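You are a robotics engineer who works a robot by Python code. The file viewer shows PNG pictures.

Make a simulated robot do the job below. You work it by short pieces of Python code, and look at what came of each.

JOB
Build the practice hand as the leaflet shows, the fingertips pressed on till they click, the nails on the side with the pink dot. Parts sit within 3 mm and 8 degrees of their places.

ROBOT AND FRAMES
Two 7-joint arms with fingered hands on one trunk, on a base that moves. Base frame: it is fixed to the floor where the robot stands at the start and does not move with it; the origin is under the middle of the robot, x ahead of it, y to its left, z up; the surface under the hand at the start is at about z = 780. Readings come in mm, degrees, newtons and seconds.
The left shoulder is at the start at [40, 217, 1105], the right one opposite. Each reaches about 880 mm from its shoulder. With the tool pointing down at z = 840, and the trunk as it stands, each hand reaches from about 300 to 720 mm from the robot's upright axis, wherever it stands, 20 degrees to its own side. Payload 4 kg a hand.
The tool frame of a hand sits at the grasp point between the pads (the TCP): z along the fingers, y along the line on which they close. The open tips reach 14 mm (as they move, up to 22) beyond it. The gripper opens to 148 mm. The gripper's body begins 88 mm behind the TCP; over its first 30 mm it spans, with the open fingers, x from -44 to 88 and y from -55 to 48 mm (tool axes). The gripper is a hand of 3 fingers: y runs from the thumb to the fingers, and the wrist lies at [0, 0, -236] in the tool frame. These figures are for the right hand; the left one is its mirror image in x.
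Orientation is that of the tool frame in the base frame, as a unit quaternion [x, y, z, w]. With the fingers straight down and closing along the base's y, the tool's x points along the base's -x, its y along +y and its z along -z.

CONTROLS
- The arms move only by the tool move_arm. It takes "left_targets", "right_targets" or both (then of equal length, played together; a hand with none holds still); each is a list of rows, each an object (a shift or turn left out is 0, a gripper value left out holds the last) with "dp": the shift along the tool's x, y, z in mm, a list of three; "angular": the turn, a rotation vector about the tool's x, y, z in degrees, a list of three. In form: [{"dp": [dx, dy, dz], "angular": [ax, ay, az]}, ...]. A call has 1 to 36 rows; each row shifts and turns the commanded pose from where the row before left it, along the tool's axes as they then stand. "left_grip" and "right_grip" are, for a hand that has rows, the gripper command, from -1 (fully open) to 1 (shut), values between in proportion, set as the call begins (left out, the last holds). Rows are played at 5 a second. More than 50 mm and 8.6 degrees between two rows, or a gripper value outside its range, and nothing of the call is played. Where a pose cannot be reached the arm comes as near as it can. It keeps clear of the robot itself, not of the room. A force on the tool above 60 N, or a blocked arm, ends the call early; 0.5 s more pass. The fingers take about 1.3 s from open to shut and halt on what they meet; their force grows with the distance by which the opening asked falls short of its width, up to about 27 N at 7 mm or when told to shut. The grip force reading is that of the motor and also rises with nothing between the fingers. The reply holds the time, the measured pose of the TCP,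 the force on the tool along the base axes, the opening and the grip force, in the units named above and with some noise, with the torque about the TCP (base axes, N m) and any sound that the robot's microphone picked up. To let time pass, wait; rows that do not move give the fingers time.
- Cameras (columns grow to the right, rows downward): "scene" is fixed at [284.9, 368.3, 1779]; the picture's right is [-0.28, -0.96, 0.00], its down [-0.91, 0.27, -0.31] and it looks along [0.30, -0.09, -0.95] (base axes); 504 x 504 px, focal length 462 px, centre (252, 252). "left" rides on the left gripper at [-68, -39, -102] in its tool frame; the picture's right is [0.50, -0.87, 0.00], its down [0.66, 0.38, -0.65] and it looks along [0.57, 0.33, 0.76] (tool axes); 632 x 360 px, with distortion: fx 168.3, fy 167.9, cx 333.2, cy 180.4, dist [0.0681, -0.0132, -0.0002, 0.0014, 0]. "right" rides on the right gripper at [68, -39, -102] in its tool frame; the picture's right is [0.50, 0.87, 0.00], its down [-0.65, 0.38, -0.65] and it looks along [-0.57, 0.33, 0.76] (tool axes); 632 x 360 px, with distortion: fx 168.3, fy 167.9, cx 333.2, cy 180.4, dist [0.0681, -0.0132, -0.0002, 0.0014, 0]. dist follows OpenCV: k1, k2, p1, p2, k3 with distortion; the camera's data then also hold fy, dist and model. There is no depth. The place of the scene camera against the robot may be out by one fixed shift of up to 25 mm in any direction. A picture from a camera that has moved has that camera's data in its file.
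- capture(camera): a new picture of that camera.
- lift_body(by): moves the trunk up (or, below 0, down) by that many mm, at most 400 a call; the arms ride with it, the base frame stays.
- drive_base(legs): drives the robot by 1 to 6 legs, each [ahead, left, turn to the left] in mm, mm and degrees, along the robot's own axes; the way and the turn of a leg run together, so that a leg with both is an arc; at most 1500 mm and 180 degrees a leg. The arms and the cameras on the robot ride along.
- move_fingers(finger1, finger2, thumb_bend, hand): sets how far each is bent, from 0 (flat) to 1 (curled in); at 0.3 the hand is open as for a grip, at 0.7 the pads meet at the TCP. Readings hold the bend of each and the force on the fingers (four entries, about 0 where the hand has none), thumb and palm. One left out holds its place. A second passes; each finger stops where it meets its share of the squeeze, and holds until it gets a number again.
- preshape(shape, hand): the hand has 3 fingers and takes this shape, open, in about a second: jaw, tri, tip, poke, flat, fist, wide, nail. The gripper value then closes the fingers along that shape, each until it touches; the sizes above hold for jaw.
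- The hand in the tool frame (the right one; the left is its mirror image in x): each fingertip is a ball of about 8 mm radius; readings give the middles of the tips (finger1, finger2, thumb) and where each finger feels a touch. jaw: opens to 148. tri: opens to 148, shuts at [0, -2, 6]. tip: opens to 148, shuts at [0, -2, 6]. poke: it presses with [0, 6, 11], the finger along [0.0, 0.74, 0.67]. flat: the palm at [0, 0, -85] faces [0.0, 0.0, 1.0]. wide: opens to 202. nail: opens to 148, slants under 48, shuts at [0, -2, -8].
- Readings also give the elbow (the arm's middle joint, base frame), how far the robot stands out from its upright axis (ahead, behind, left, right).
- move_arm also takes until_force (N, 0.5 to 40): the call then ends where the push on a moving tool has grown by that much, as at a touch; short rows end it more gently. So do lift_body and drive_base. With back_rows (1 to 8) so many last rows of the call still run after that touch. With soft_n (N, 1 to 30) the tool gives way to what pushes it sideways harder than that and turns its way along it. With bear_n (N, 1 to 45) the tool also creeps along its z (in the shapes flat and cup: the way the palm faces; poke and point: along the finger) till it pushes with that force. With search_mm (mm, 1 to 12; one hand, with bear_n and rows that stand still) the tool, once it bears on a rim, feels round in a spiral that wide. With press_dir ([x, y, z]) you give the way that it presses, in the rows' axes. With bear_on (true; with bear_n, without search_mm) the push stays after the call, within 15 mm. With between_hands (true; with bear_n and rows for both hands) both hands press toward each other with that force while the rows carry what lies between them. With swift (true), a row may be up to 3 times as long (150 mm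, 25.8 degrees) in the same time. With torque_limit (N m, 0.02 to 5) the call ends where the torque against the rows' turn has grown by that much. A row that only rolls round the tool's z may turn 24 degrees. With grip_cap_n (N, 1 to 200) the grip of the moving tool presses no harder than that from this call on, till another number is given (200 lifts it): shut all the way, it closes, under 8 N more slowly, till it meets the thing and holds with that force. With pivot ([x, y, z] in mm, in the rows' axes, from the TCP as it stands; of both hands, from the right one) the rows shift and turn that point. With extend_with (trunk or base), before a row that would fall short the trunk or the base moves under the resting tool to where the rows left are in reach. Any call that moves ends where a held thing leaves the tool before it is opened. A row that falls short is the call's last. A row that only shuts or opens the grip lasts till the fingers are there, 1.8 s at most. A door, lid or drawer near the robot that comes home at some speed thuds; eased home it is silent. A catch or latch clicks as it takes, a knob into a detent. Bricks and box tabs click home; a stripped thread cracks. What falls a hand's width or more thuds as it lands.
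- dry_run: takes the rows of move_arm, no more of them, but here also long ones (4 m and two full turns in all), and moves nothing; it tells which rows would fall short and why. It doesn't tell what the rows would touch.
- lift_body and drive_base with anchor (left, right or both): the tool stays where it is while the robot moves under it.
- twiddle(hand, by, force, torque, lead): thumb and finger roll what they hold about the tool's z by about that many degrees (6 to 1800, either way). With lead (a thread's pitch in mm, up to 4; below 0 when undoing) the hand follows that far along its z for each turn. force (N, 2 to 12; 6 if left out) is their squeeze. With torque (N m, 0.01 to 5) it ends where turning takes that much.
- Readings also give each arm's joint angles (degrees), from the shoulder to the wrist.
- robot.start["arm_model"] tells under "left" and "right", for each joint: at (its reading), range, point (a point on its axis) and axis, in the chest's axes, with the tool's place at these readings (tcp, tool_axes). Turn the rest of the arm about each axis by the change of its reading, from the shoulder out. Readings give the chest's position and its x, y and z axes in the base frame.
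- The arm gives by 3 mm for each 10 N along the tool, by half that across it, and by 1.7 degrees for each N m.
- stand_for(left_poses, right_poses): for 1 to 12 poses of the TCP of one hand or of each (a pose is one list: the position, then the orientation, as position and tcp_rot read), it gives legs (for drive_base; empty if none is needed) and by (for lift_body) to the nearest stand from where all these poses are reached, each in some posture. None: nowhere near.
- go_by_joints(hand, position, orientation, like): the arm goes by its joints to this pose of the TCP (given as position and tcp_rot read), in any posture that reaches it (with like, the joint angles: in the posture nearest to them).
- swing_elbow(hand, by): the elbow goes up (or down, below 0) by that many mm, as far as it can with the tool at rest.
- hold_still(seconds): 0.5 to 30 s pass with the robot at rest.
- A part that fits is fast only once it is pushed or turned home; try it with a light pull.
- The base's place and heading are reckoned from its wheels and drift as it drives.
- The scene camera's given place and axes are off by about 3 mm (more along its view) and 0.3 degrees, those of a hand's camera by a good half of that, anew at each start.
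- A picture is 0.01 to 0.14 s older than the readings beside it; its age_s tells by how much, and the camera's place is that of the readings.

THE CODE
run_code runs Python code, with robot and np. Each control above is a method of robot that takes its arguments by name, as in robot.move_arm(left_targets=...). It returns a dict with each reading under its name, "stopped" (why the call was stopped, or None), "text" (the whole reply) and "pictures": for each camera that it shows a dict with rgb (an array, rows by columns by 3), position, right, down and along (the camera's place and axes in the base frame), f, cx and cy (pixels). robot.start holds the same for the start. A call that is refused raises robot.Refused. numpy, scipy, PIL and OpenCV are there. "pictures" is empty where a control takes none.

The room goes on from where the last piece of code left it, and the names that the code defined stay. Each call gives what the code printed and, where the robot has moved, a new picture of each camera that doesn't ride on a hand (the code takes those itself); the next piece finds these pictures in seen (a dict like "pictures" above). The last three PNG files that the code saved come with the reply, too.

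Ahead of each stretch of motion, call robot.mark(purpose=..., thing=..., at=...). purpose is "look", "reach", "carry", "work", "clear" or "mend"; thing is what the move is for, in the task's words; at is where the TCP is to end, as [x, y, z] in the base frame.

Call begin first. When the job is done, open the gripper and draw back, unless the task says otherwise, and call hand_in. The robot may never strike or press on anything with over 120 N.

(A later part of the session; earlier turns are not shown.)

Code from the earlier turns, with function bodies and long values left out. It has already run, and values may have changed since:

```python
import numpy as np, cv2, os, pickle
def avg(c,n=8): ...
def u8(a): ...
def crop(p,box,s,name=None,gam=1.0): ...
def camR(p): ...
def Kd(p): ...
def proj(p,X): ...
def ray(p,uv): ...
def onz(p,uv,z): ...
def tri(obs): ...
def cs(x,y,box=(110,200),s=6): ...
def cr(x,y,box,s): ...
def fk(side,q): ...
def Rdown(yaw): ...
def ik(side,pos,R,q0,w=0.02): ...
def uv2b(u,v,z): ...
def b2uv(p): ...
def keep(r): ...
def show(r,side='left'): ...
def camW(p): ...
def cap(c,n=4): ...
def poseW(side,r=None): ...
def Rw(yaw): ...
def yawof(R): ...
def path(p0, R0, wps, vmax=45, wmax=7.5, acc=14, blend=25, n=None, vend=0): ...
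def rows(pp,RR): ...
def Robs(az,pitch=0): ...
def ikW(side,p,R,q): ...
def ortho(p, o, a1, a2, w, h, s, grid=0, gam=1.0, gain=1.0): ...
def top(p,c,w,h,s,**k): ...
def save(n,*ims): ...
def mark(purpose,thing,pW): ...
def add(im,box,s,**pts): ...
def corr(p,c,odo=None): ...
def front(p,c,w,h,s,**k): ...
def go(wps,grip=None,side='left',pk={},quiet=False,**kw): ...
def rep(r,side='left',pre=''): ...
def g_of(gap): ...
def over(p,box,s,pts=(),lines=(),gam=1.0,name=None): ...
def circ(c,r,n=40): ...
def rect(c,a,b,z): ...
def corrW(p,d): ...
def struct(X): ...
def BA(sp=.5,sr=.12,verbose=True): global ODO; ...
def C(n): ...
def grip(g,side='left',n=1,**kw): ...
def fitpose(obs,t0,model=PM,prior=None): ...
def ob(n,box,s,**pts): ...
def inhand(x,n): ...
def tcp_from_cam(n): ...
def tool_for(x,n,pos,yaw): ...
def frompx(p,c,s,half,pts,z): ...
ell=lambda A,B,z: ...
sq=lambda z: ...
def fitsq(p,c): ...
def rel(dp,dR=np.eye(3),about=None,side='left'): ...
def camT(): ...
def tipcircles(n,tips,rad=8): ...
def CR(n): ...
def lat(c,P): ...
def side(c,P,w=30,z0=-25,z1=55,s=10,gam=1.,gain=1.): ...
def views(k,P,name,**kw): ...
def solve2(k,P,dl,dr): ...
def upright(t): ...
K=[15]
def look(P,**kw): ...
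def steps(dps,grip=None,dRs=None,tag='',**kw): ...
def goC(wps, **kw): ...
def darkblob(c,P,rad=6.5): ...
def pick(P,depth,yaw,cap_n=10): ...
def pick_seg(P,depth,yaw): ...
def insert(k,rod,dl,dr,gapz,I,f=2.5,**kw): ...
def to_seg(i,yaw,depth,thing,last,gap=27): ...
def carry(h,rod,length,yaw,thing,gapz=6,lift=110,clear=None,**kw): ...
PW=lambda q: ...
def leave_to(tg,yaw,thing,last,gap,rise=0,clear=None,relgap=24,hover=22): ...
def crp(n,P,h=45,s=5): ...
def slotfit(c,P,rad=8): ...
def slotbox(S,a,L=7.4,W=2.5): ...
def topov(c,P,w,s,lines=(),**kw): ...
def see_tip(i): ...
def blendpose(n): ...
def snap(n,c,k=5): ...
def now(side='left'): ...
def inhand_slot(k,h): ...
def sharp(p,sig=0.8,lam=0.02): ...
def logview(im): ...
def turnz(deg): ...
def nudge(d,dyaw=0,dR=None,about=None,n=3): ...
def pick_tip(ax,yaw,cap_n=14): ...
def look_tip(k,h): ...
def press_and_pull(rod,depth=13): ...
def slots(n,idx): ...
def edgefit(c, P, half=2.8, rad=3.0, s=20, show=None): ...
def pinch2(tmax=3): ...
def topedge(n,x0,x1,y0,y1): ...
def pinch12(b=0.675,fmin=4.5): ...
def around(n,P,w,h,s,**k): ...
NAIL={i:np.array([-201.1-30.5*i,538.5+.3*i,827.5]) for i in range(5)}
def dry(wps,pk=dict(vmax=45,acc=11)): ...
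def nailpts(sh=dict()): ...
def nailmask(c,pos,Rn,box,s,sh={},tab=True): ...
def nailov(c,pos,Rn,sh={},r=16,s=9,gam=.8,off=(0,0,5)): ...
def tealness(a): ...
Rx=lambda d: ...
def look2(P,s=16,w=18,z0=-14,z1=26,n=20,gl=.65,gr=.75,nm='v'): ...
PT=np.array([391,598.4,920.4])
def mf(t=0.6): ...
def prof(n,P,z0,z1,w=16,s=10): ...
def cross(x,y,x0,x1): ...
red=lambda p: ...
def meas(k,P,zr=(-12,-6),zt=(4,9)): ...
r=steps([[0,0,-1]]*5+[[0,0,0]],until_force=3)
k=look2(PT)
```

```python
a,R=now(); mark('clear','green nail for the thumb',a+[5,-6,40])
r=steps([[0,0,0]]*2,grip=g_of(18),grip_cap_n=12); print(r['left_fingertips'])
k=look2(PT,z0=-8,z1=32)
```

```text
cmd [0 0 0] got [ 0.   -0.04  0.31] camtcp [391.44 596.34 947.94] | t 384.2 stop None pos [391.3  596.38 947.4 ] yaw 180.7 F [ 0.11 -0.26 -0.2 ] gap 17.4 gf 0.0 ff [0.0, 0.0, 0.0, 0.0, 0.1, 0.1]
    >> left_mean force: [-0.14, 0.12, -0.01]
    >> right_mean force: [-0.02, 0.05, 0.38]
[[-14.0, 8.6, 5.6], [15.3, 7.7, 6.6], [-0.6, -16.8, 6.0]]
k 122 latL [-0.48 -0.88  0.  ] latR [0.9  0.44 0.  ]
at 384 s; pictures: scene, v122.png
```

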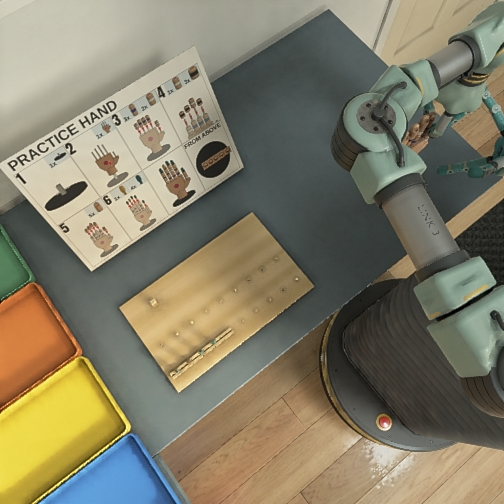

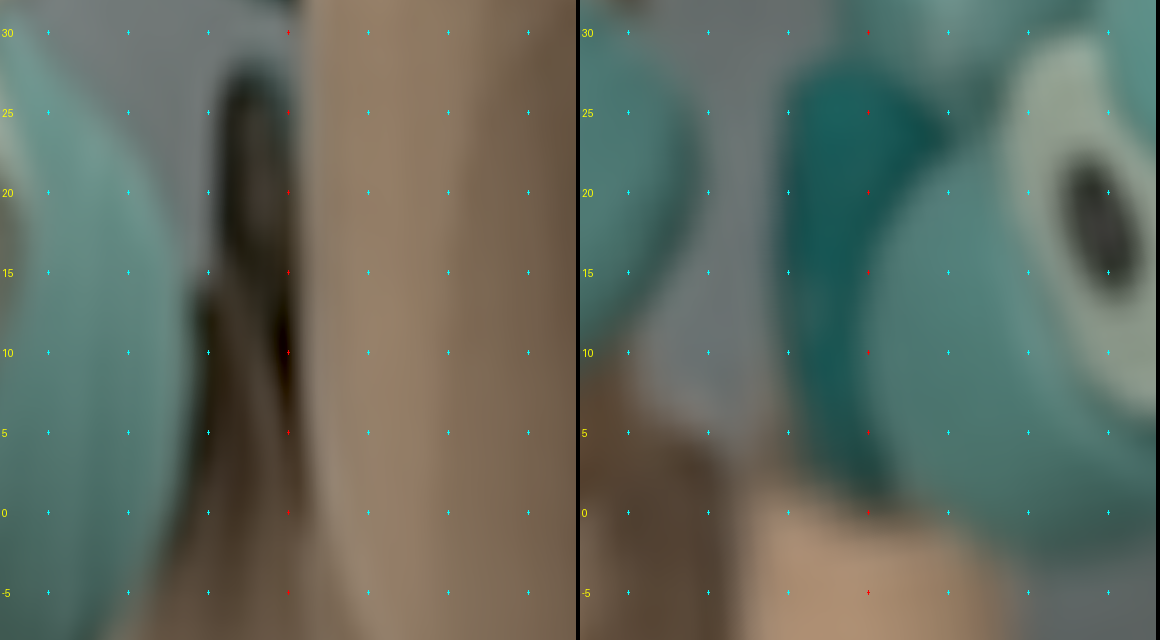

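```python
def to_nail(i,thing,first,gap=18):
    tg=NAIL[i]+[0,0,1.0]; mark('reach',thing,tg)
    r=goC(first+[(tg+[0,0,100],Rw(179.5),70),(tg+[0,-1.5,20],None)],pk=dict(vmax=45,acc=10),still=1)
    return see_nail(i)
def see_nail(i,lean=0,d=(0,0)):
    K[0]+=1; k=K[0]; c=sharp(snap('L%d'%k,'left',12)); q=sharp(snap('R%d'%k,'right',12))
    P=NAIL[i]*[1,1,0]+[d[0],.7+d[1],802]
    save('a%d.png'%k,nailov(c,P,Rx(lean),dict(H=21.5),r=20,s=16,off=(0,0,8)),crop(q,(295,35,400,195),4,gam=.8)); return k
a,R=now()
k=to_nail(1,'green nail for the little finger',[(np.array([a[0]+1,a[1]-1,972]),R,8),(np.array([397,589,1000]),None,15),(np.array([396,589,1062]),R,25),(np.array([200,585,1058]),None,100)])
```

```text
camtcp [-231.36  540.09  841.89] err [ 0.24  2.79 -2.31] tilt [0.32 0.3 ] | t 390.3 stop None pos [-231.23  540.13  841.6 ] yaw 179.5 F [-1.   -0.36 -0.2 ] gap 17.8 gf 0.1 ff [0.0, 0.1, 0.0, 0.0, 0.0, 0.0]
at 390 s; pictures: scene, a123.png
```

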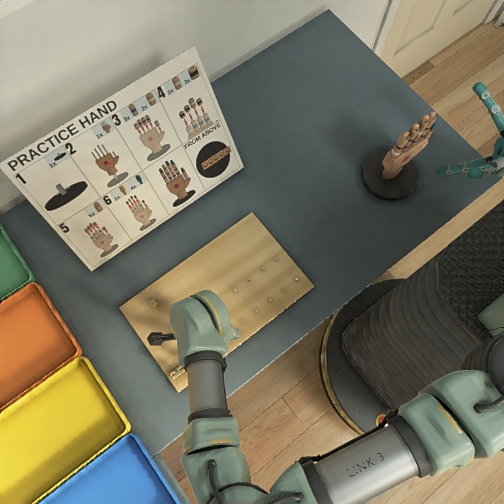

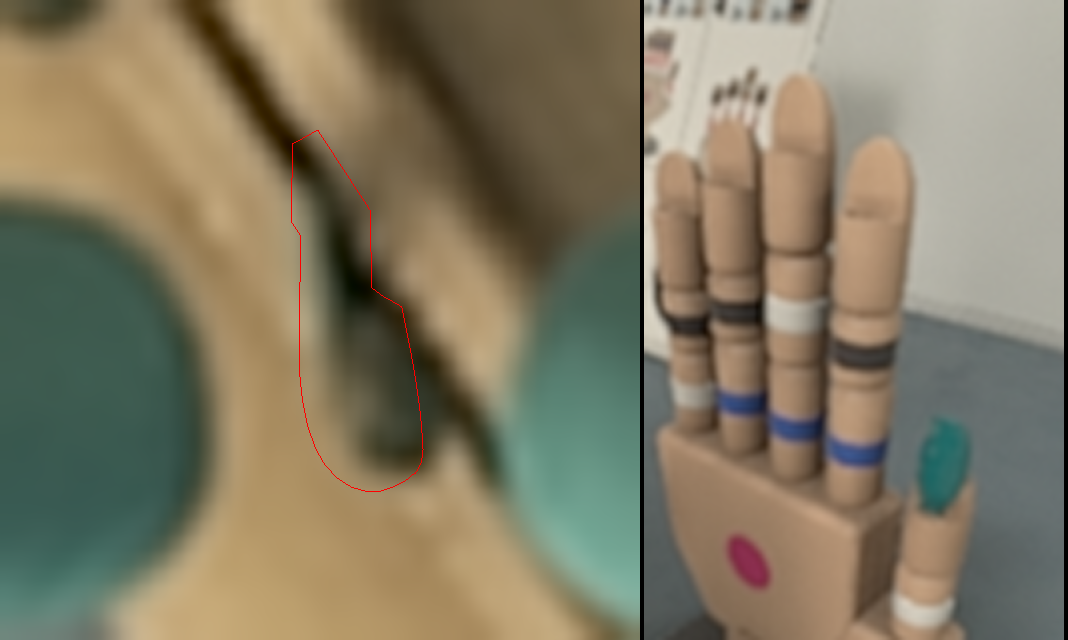

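```python
def pick_nail(i,thing,du=0,dv=0,z=823.6):
    tg=np.array([NAIL[i][0]+du,NAIL[i][1]-1.6+dv,z]); mark('reach',thing,tg)
    r=goC([(tg+[0,0,9],None,3),(tg,Rw(179.5))],grip=g_of(24),pk=dict(vmax=8,acc=4),still=1)
    a,R=now(); e=tg-a
    if np.linalg.norm(e)>1.5: r=steps([e*.4]*2+[[0,0,0]],grip=1,grip_cap_n=7.5)
    else: r=steps([[0,0,0]]*3,grip=1,grip_cap_n=7.5)
    for j in range(6):
        if min(r['left_finger forces'][j] for j in(0,1,4))>3: break
        r=keep(robot.hold_still(seconds=.5)); rep(r)
    print(r['left_fingertips'])
    K[0]+=1; k=K[0]; c=sharp(snap('L%d'%k,'left',12)); save('a%d.png'%k,crop(c,(300,115,370,195),8,gam=.7)); return r
r=pick_nail(1,'green nail for the little finger',du=.2)
```

```text
camtcp [-231.56  535.72  825.01] err [-0.16 -1.48  1.41] tilt [-0.36  0.  ] | t 391.6 stop None pos [-230.87  535.58  824.2 ] yaw 179.7 F [-0.13  0.48  0.4 ] gap 23.8 gf 0.0 ff [0.0, 0.0, 0.1, 0.0, 0.1, 0.0]
cmd [ 0.12  1.19 -1.13] got [ 1.02  1.17 -1.07] camtcp [-230.54  536.89  823.94] | t 393.3 stop None pos [-230.32  536.44  824.  ] yaw 179.7 F [ 0.43  0.26 -0.8 ] gap 2.2 gf 7.4 ff [6.0, 5.8, 0.0, 0.0, 7.0, 0.1]
    >> left_touch: [[-4.1, 0.3, 5.3], [3.5, 0.4, 6.2], [0.1, -2.8, 5.9]]
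[[-7.0, 4.1, 3.9], [6.5, 3.5, 5.4], [-0.5, -7.6, 4.9]]
at 393 s; pictures: scene, a124.png
```

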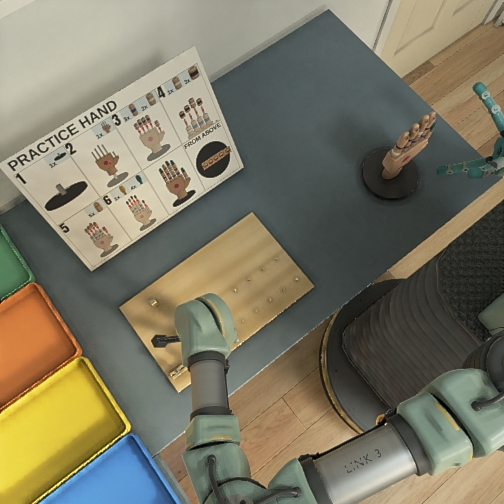

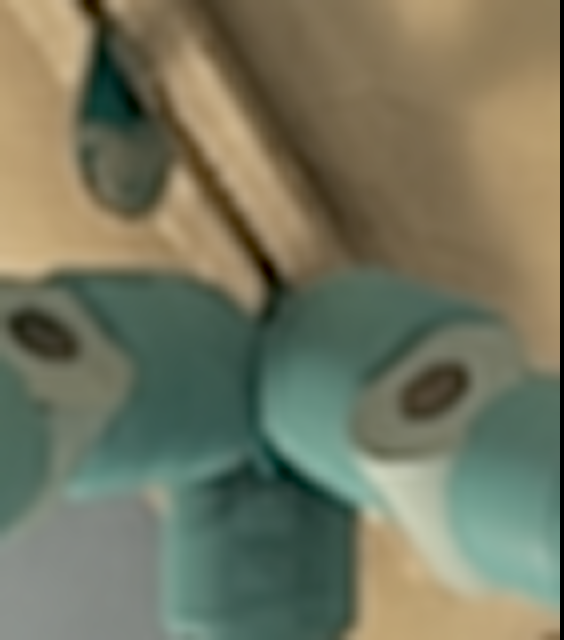

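```python
SL={0:np.array([296.3,600.4,976.3]),1:np.array([318.3,600.2,985.2]),2:np.array([340.3,600.0,994.1]),3:np.array([362.5,599.8,985.2])}
def carry_nail(i,yaw,thing,zt=None,vfront=6):
    a,R=now(); tg=SL[i]+[0,-3.5,35+14]; mark('carry',thing,tg); zt=zt or tg[2]+25
    r=goC([(a+[0,0,120],R,85),(np.array([180,588,zt+10]),None,120),(np.array([tg[0],tg[1]-vfront,zt]),Rw(yaw),18),(tg,None)],pk=dict(vmax=45,acc=7),still=1); print(r['left_fingertips'])
    return look2(SL[i],z0=-14,z1=36,s=16)
k=carry_nail(0,181.5,'green nail for the little finger')
```

```text
camtcp [ 294.84  594.89 1025.53] err [-1.46 -2.01  0.23] tilt [0.14 0.02] | t 398.9 stop None pos [ 295.36  595.38 1025.4 ] yaw 181.1 F [ 0.03  0.63 -0.7 ] gap 2.9 gf 7.4 ff [5.3, 5.6, 0.1, 0.0, 9.2, 0.1]
    >> left_touch: [[-4.0, -2.6, 6.3], [3.0, -1.9, 4.9], [0.5, -4.1, 6.1]]
[[-7.1, 2.4, 4.8], [5.7, 3.3, 4.7], [0.7, -9.0, 6.1]]
k 125 latL [-0.43 -0.9   0.  ] latR [0.65 0.76 0.  ]
at 399 s; pictures: scene, v125.png
```

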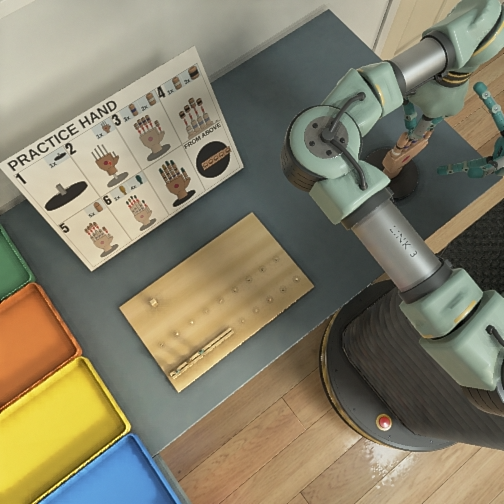

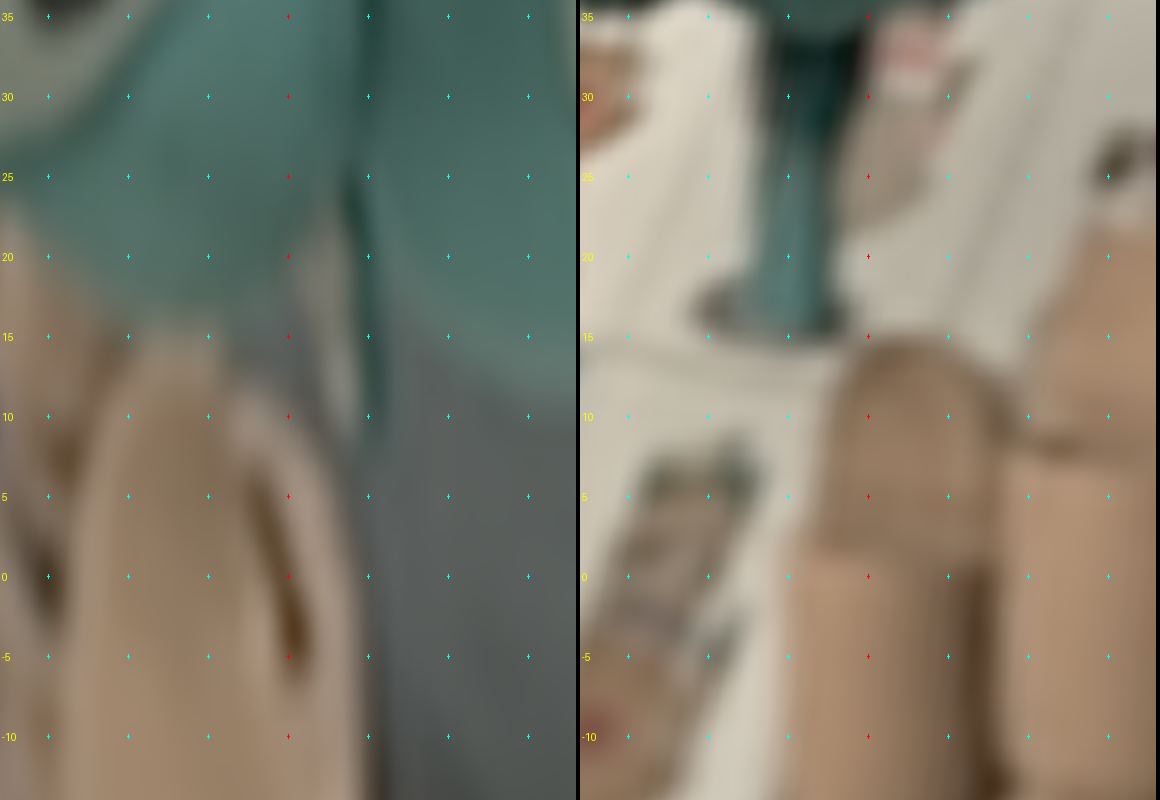

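```python
mark('carry','green nail for the little finger',now()[0]+[2,4.3,-9.5])
r=steps([[.3,.6,-3],[.5,1,-3],[.6,1.3,-2.3],[.6,1.2,-1.2],[0,0,0]],until_force=2.5)
k=look2(SL[0],z0=-14,z1=26,s=20,w=15)
```

```text
cmd [ 2.   4.1 -9.5] got [ 3.49  3.   -8.45] camtcp [ 298.33  597.88 1017.08] | t 400.1 stop None pos [ 299.04  597.37 1016.2 ] yaw 180.9 F [-1.02 -0.14 -0.9 ] gap 2.8 gf 7.0 ff [5.2, 5.6, 0.0, 0.0, 9.2, 0.0]
    >> left_touch: [[-4.4, -1.6, 6.3], [2.8, -2.3, 5.2], [-0.1, -4.0, 5.7]]
k 126 latL [-0.48 -0.88  0.  ] latR [0.65 0.76 0.  ]
at 400 s; pictures: scene, v126.png
```

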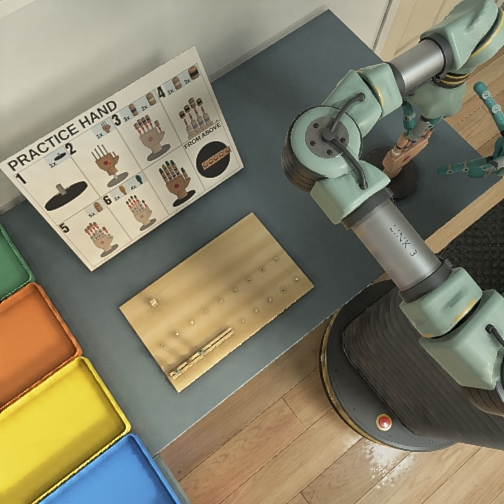

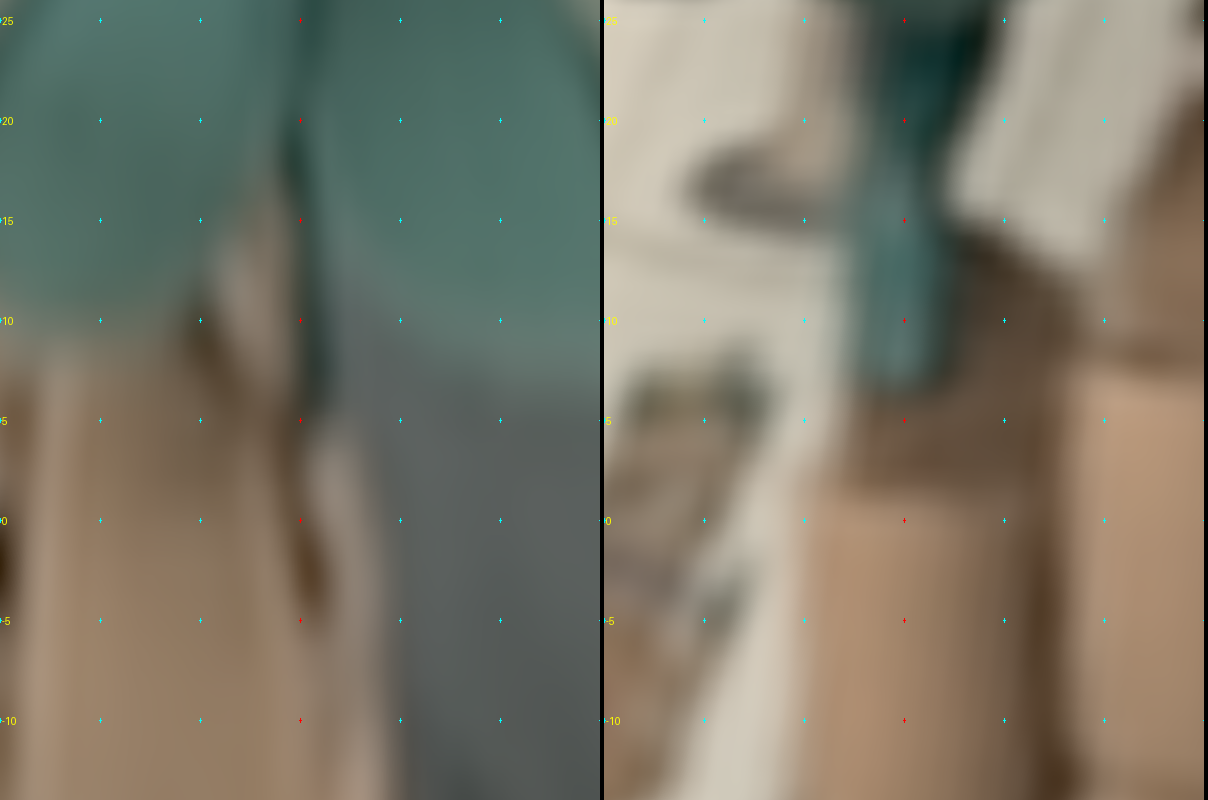

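```python
r=steps([[-.7,.6,-.8],[-.8,.7,-.8],[0,0,0]],until_force=2.5)
k=look2(SL[0],z0=-14,z1=26,s=20,w=15)
```

```text
cmd [-1.5  1.3 -1.6] got [-1.71  1.67 -2.84] camtcp [ 296.62  599.55 1014.24] | t 400.9 stop None pos [ 296.75  599.99 1013.3 ] yaw 181.1 F [ 1.04 -0.09 -0.1 ] gap 2.8 gf 8.0 ff [5.3, 5.6, 0.0, 0.0, 9.2, 0.0]
    >> left_touch: [[-4.1, -2.7, 5.8], [3.1, -2.0, 5.5], [-0.7, -3.4, 5.9]]
k 127 latL [-0.48 -0.88  0.  ] latR [0.65 0.76 0.  ]
at 401 s; pictures: scene, v127.png
```

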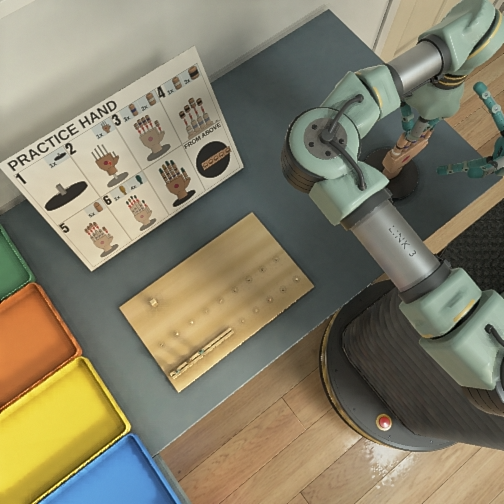

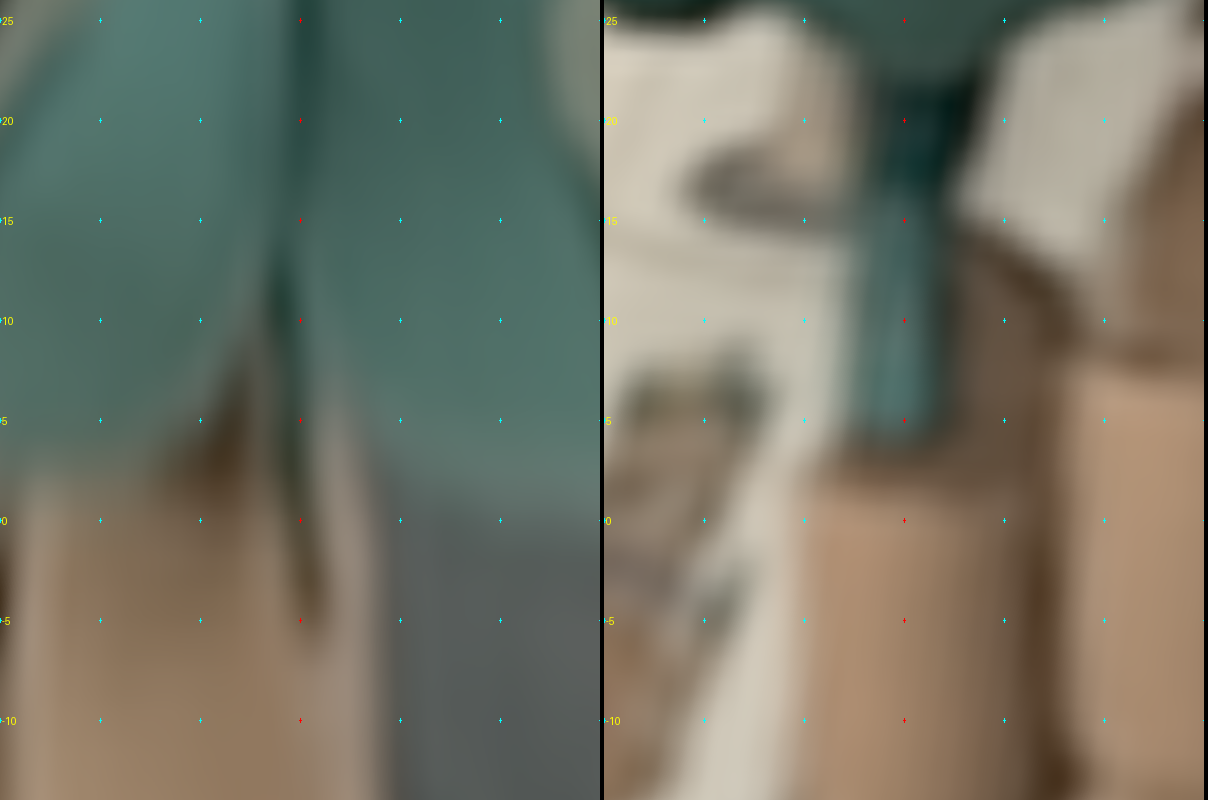

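```python
mark('work','green nail for the little finger',now()[0]+[0,0,-11])
r=steps([[0,-.05,-1]]*4+[[0,0,-1.5]]*4+[[0,0,-1]]*3+[[0,0,0]],until_force=2.2)
k=look2(SL[0],z0=-14,z1=26,s=20,w=15)
```

```text
cmd [  0.   -0.2 -13. ] got [ -0.04   1.12 -10.7 ] camtcp [ 296.58  600.68 1003.54] | t 403.8 stop stopped in row 12 (left hand): the force on the tool changed by as much as was asked; the commanded pose now lies on the row's line, as far along as the tool got pos [ 296.22  600.3  1002.9 ] yaw 181.1 F [ 0.52 -0.31  1.2 ] gap 2.8 gf 7.2 ff [5.9, 5.7, 0.0, 0.1, 9.5, 0.1]
    >> left_touch: [[-3.8, -2.7, 5.5], [3.1, -0.7, 6.1], [-0.4, -4.1, 5.6]]
    >> stopped in row 12 (left hand): the force on the tool changed by as much as was asked; the commanded pose now lies on the row's line, as far along as the tool got
k 128 latL [-0.49 -0.87  0.  ] latR [0.65 0.76 0.  ]
at 404 s; pictures: scene, v128.png
```

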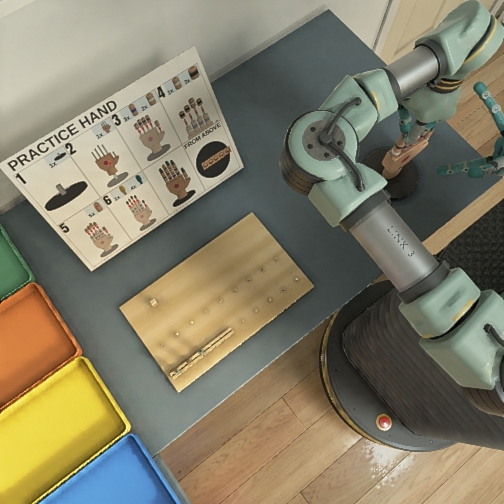

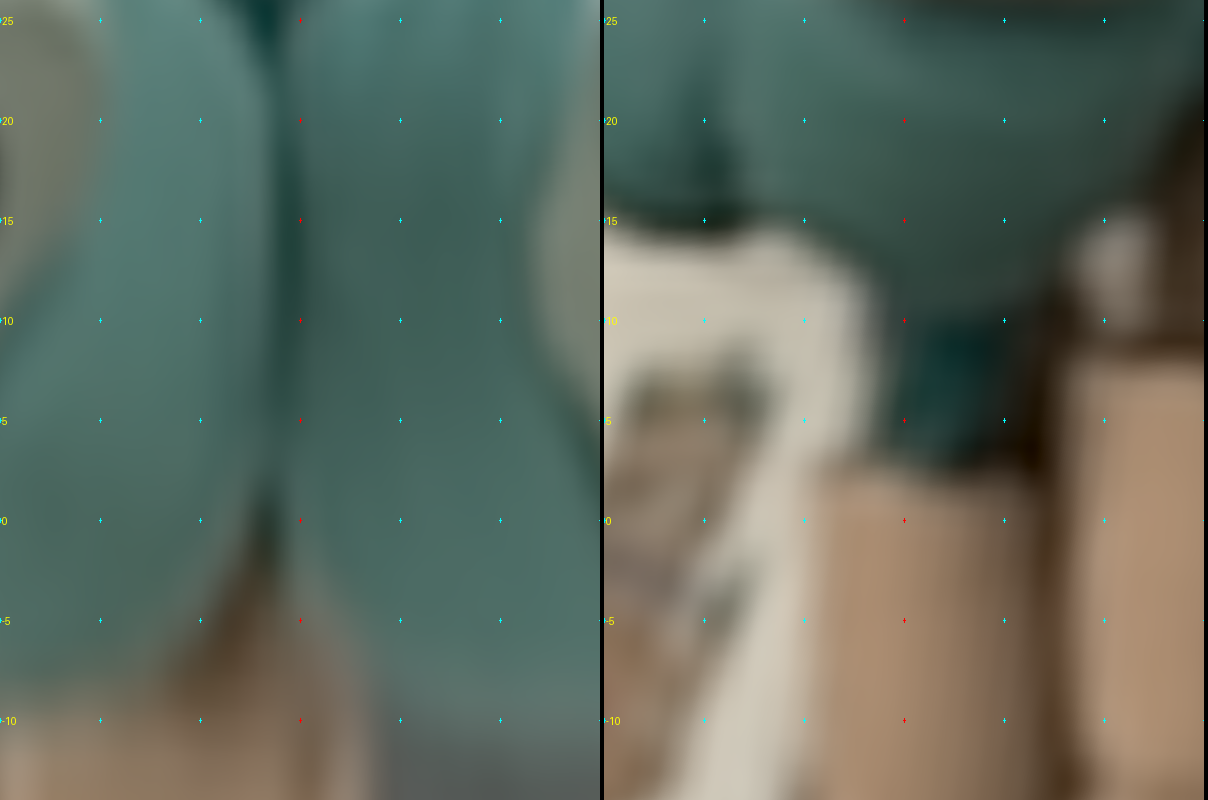

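```python
a,R=now(); mark('clear','green nail for the little finger',a+[0,-1,30])
r=steps([[0,0,0]]*2,grip=g_of(18),grip_cap_n=12)
k=look2(SL[0],z0=-10,z1=35,s=16,w=18)
```

```text
cmd [0 0 0] got [ 0.08  0.06 -0.4 ] camtcp [ 296.66  600.74 1003.14] | t 405.1 stop None pos [ 296.26  600.4  1002.5 ] yaw 181.1 F [-0.26 -0.11  0.2 ] gap 17.2 gf 0.0 ff [0.0, 0.0, 0.0, 0.1, 0.0, 0.1]
    >> left_mean force: [0.14, -0.17, 0.77]
    >> right_mean force: [-0.07, 0.24, -0.31]
k 129 latL [-0.5  -0.87  0.  ] latR [0.65 0.76 0.  ]
at 405 s; pictures: scene, v129.png
```

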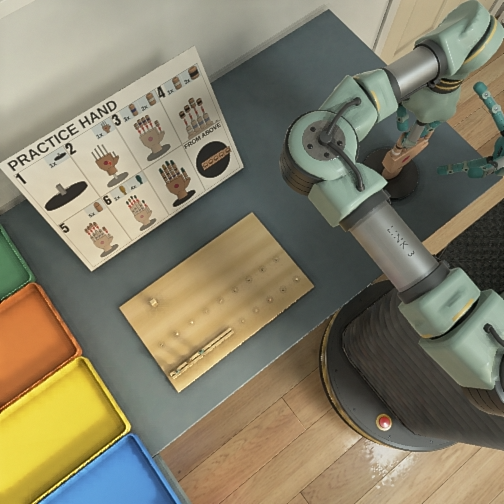

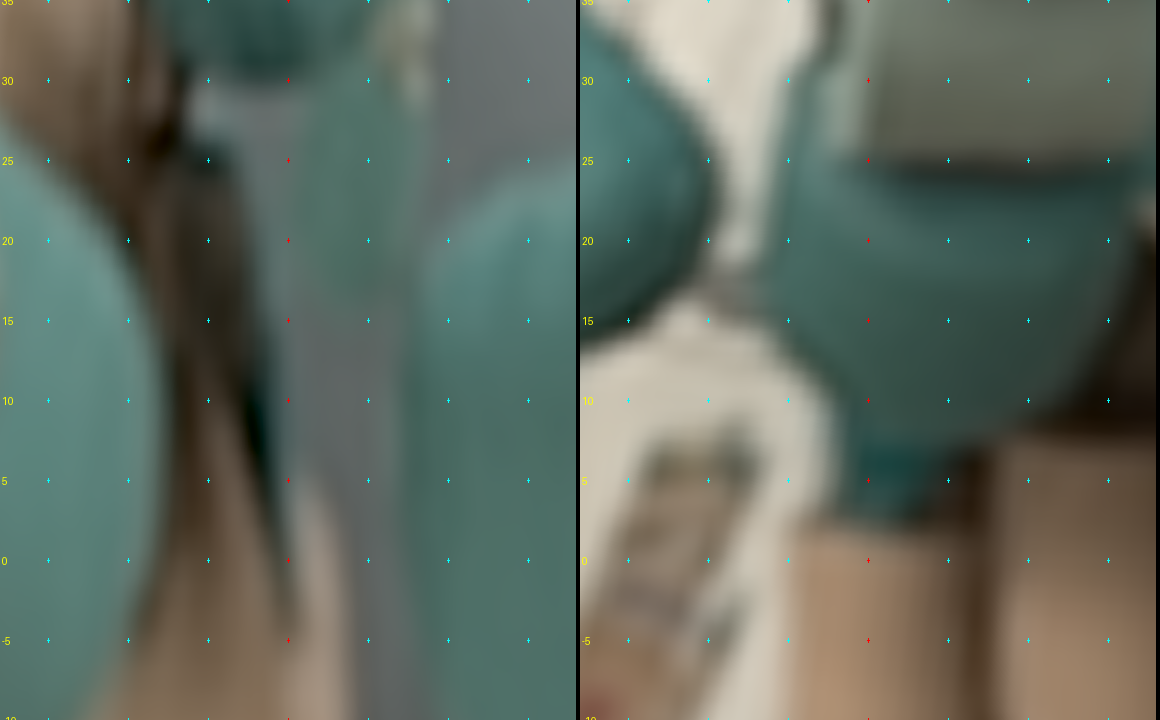

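```python
a,R=now()
k=to_nail(2,'green nail for the index finger',[(np.array([a[0]-.5,a[1]-.5,1045]),R,18),(np.array([180,585,1045]),None,90)])
```

```text
camtcp [-262.93  539.45  843.9 ] err [-0.83  1.85 -0.3 ] tilt [0.26 0.12] | t 410.5 stop None pos [-261.53  539.06  843.7 ] yaw 179.5 F [-0.61  0.35 -0.2 ] gap 16.6 gf 0.1 ff [0.0, 0.0, 0.0, 0.0, 0.0, 0.0]
at 411 s; pictures: scene, a130.png
```

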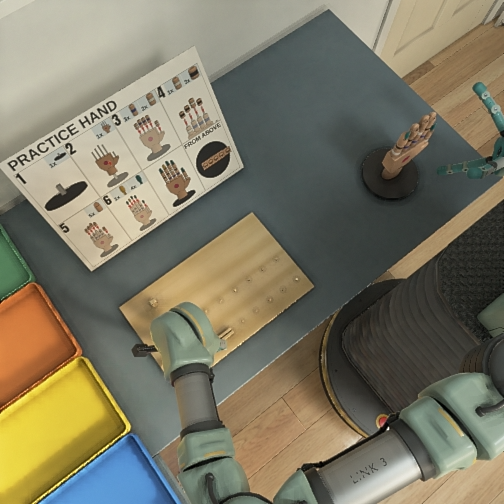

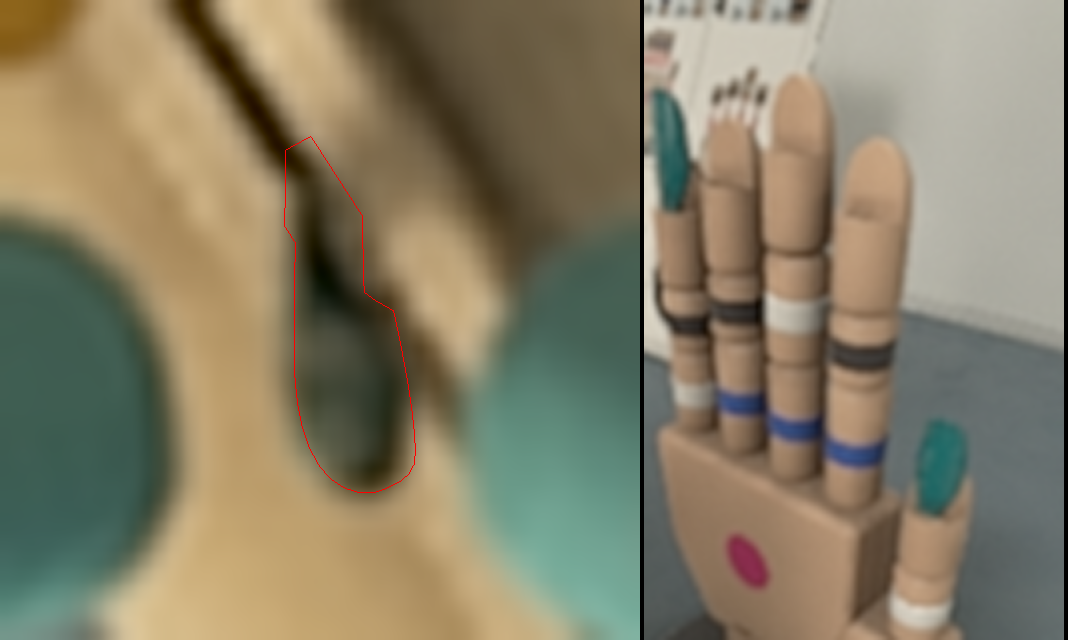

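```python
r=pick_nail(2,'green nail for the index finger',du=0)
```

```text
camtcp [-262.9   535.64  822.08] err [-0.8  -1.86 -1.52] tilt [-0.43 -0.11] | t 411.9 stop None pos [-262.5   535.25  822.3 ] yaw 179.4 F [-0.11 -0.28 -0.5 ] gap 23.0 gf 0.0 ff [0.0, 0.1, 0.1, 0.0, 0.0, 0.0]
cmd [0.64 1.49 1.22] got [1.11 1.28 1.71] camtcp [-261.79  536.92  823.78] | t 413.5 stop None pos [-261.37  537.28  823.8 ] yaw 179.4 F [0.72 1.01 0.1 ] gap 2.0 gf 7.2 ff [5.4, 6.3, 0.0, 0.1, 7.3, 0.0]
    >> left_touch: [[-2.4, 0.5, 6.5], [3.0, -0.3, 6.2], [-0.1, -3.9, 6.0]]
[[-6.7, 4.2, 6.4], [5.4, 3.8, 5.9], [0.5, -9.7, 5.8]]
at 414 s; pictures: scene, a131.png
```

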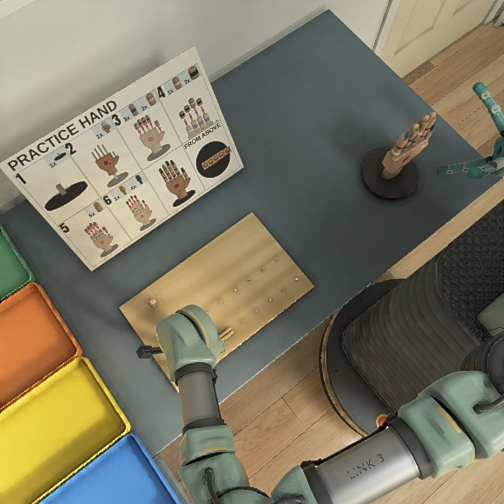

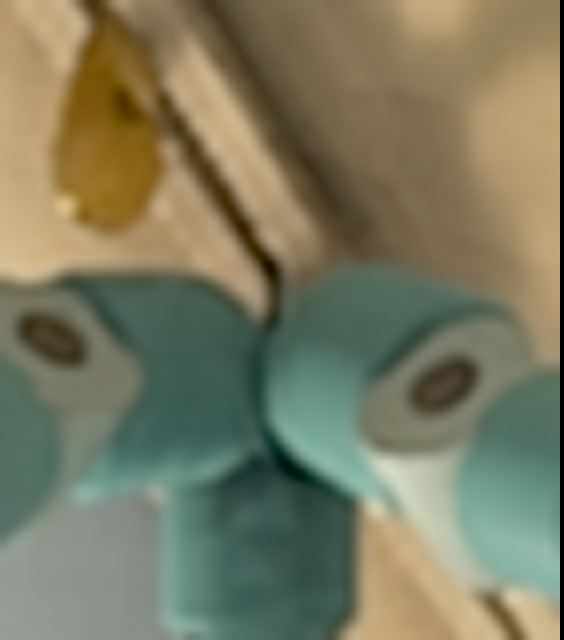

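```python
k=carry_nail(3,179.5,'green nail for the index finger',zt=1064)
```

```text
camtcp [ 361.98  594.5  1036.9 ] err [-0.52 -1.8   2.7 ] tilt [0.38 0.01] | t 419.6 stop None pos [ 361.79  594.58 1036.1 ] yaw 179.5 F [ 0.11 -0.26 -0.3 ] gap 2.0 gf 7.5 ff [4.9, 6.4, 0.0, 0.0, 8.9, 0.0]
    >> left_touch: [[-2.8, -1.2, 5.9], [2.9, -0.8, 5.6], [-0.4, -3.8, 5.9]]
[[-7.2, 2.9, 6.3], [5.6, 2.8, 5.2], [0.5, -9.7, 5.8]]
k 132 latL [-0.46 -0.89  0.  ] latR [0.82 0.57 0.  ]
at 420 s; pictures: scene, v132.png
```

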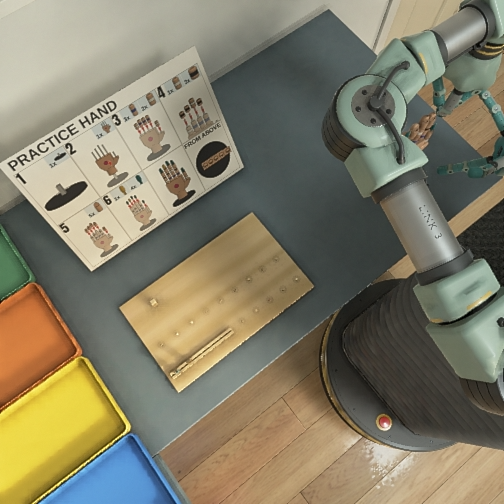

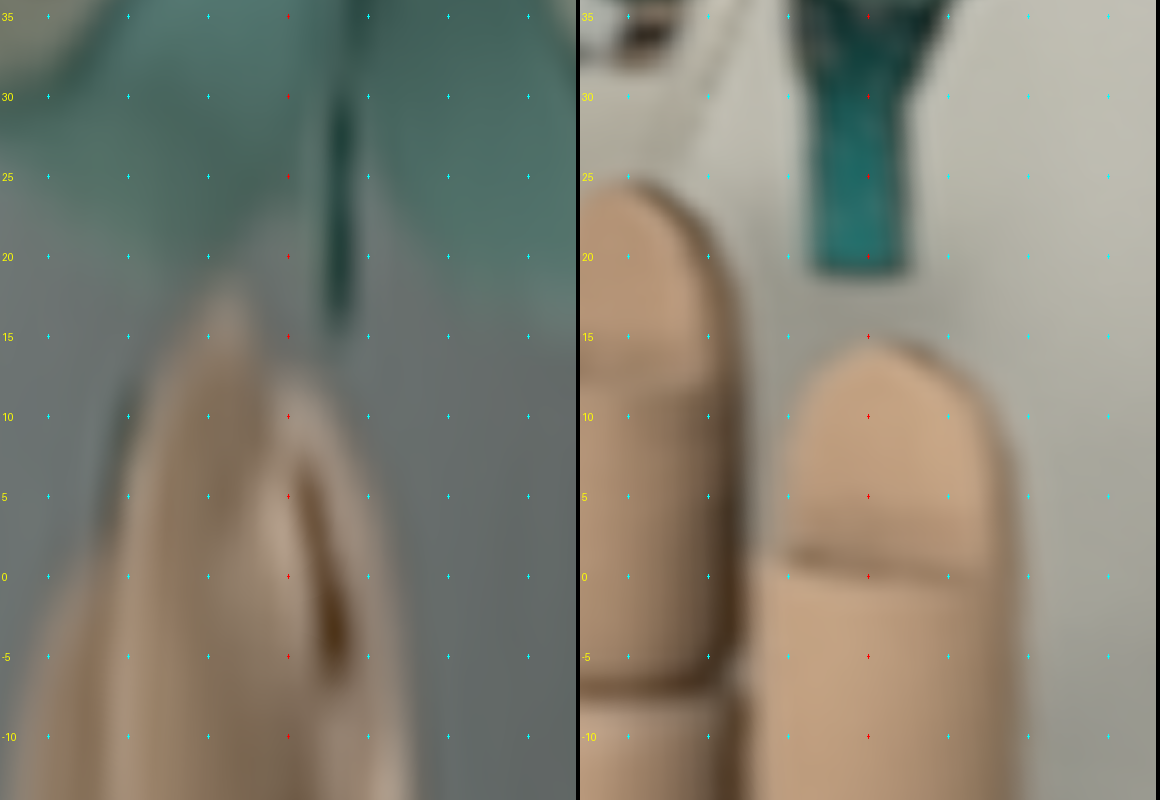

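```python
mark('carry','green nail for the index finger',now()[0]+[-1.2,.8,-13.5])
r=steps([[-.3,0,-3.5],[-.3,.1,-4.5],[-.3,.3,-3.5],[-.2,.3,-2],[0,0,0]],until_force=2.5)
k=look2(SL[3],z0=-14,z1=26,s=20,w=15)
```

```text
cmd [ -1.1   0.7 -13.5] got [  0.04   1.42 -13.18] camtcp [ 362.02  595.92 1023.72] | t 420.7 stop None pos [ 362.54  595.68 1023.4 ] yaw 179.5 F [-0.48 -0.67  0.5 ] gap 2.0 gf 7.4 ff [5.1, 6.4, 0.0, 0.0, 8.9, 0.0]
    >> left_touch: [[-2.4, -1.1, 5.9], [2.3, -0.3, 6.0], [-0.9, -4.8, 6.3]]
k 133 latL [-0.47 -0.88  0.  ] latR [0.82 0.57 0.  ]
at 421 s; pictures: scene, v133.png
```

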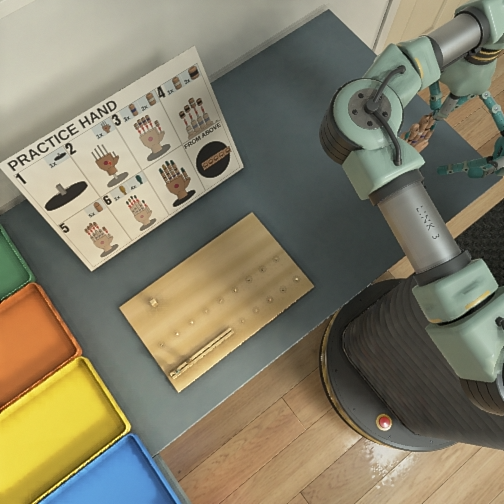

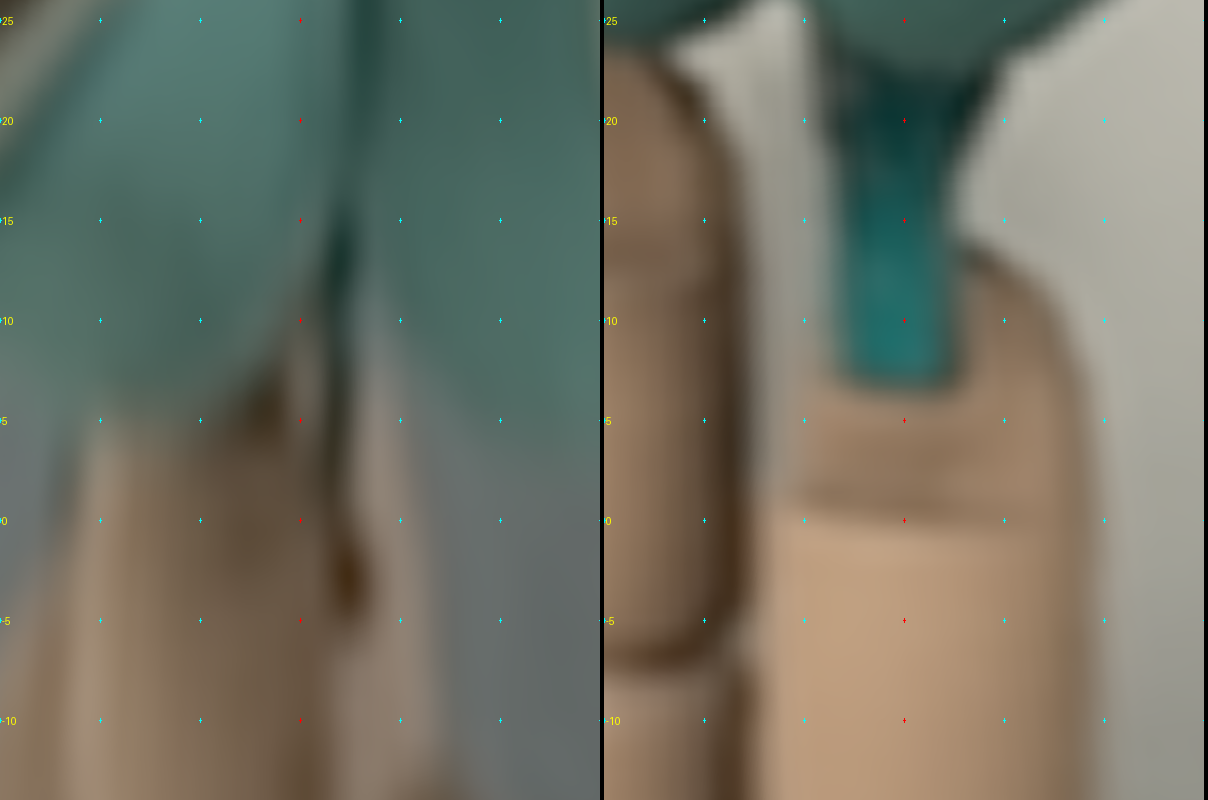

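```python
mark('work','green nail for the index finger',now()[0]+[-.3,-.4,-15])
r=steps([[-.2,-.3,-2],[-.1,-.2,-1.8]]+[[0,0,-1]]*4+[[0,0,-1.5]]*4+[[0,0,-1]]*3+[[0,0,0]],until_force=2.2)
k=look2(SL[3],z0=-14,z1=26,s=20,w=15)
```

```text
cmd [ -0.3  -0.5 -16.8] got [ -0.09  -0.27 -12.98] camtcp [ 361.93  595.65 1010.74] | t 423.6 stop stopped in row 12 (left hand): the force on the tool changed by as much as was asked; the commanded pose now lies on the row's line, as far along as the tool got pos [ 362.41  595.62 1010.4 ] yaw 179.5 F [ 0.71 -0.39 -0.1 ] gap 2.9 gf 7.3 ff [4.8, 6.1, 0.0, 0.0, 9.9, 0.1]
    >> left_touch: [[-4.0, -2.5, 6.2], [3.4, -1.6, 5.4], [-0.3, -5.3, 6.8]]
    >> stopped in row 12 (left hand): the force on the tool changed by as much as was asked; the commanded pose now lies on the row's line, as far along as the tool got
k 134 latL [-0.47 -0.88  0.  ] latR [0.82 0.57 0.  ]
at 424 s; pictures: scene, v134.png
```

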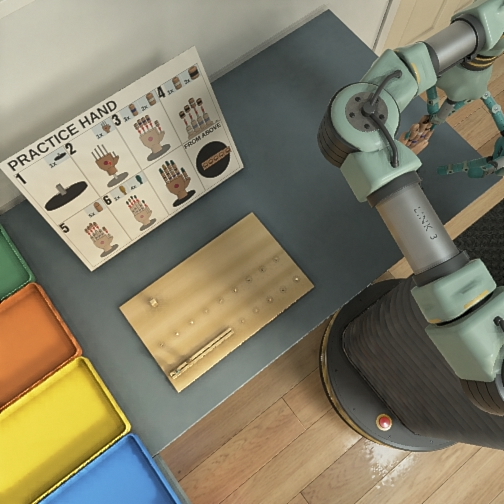

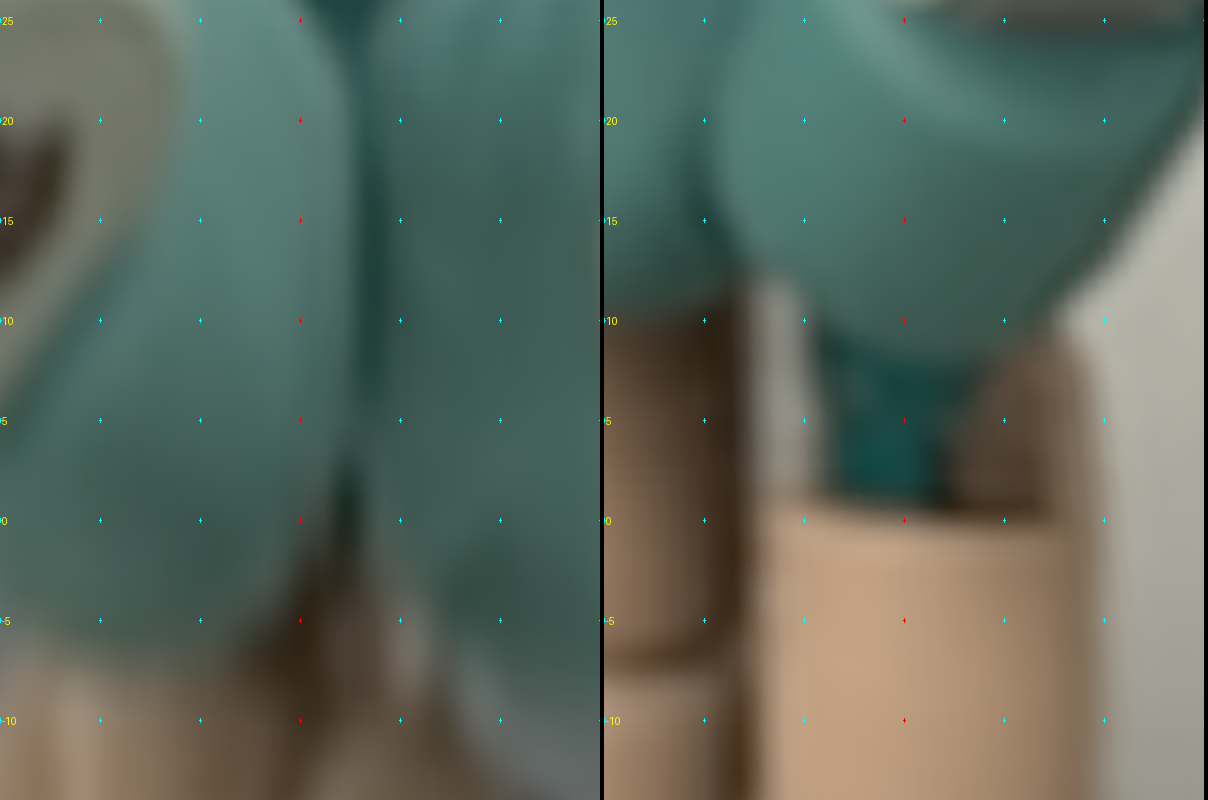

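```python
a,R=now(); mark('clear','green nail for the index finger',a+[0,0,20])
r=steps([[0,0,0]]*3+[[0,0,3],[0,0,7],[0,0,7],[0,0,3]],grip=g_of(18),grip_cap_n=12)
k=look2(SL[3],z0=-10,z1=35,s=16,w=18)
save('w%d.png'%k,side(sharp(CR('R%d'%k)),SL[0],w=18,z0=-10,z1=35,s=16,gam=.75),side(sharp(CR('R%d'%k)),PT,w=18,z0=-10,z1=35,s=16,gam=.75))
```

```text
cmd [ 0  0 20] got [-0.72  0.11 19.68] camtcp [ 361.21  595.76 1030.42] | t 426.2 stop None pos [ 360.95  595.45 1030.3 ] yaw 179.5 F [-0.83 -0.21 -0.5 ] gap 18.8 gf 0.0 ff [0.1, 0.0, 0.0, 0.1, 0.0, 0.0]
k 135 latL [-0.47 -0.88  0.  ] latR [0.82 0.57 0.  ]
at 426 s; pictures: scene, v135.png, w135.png
```

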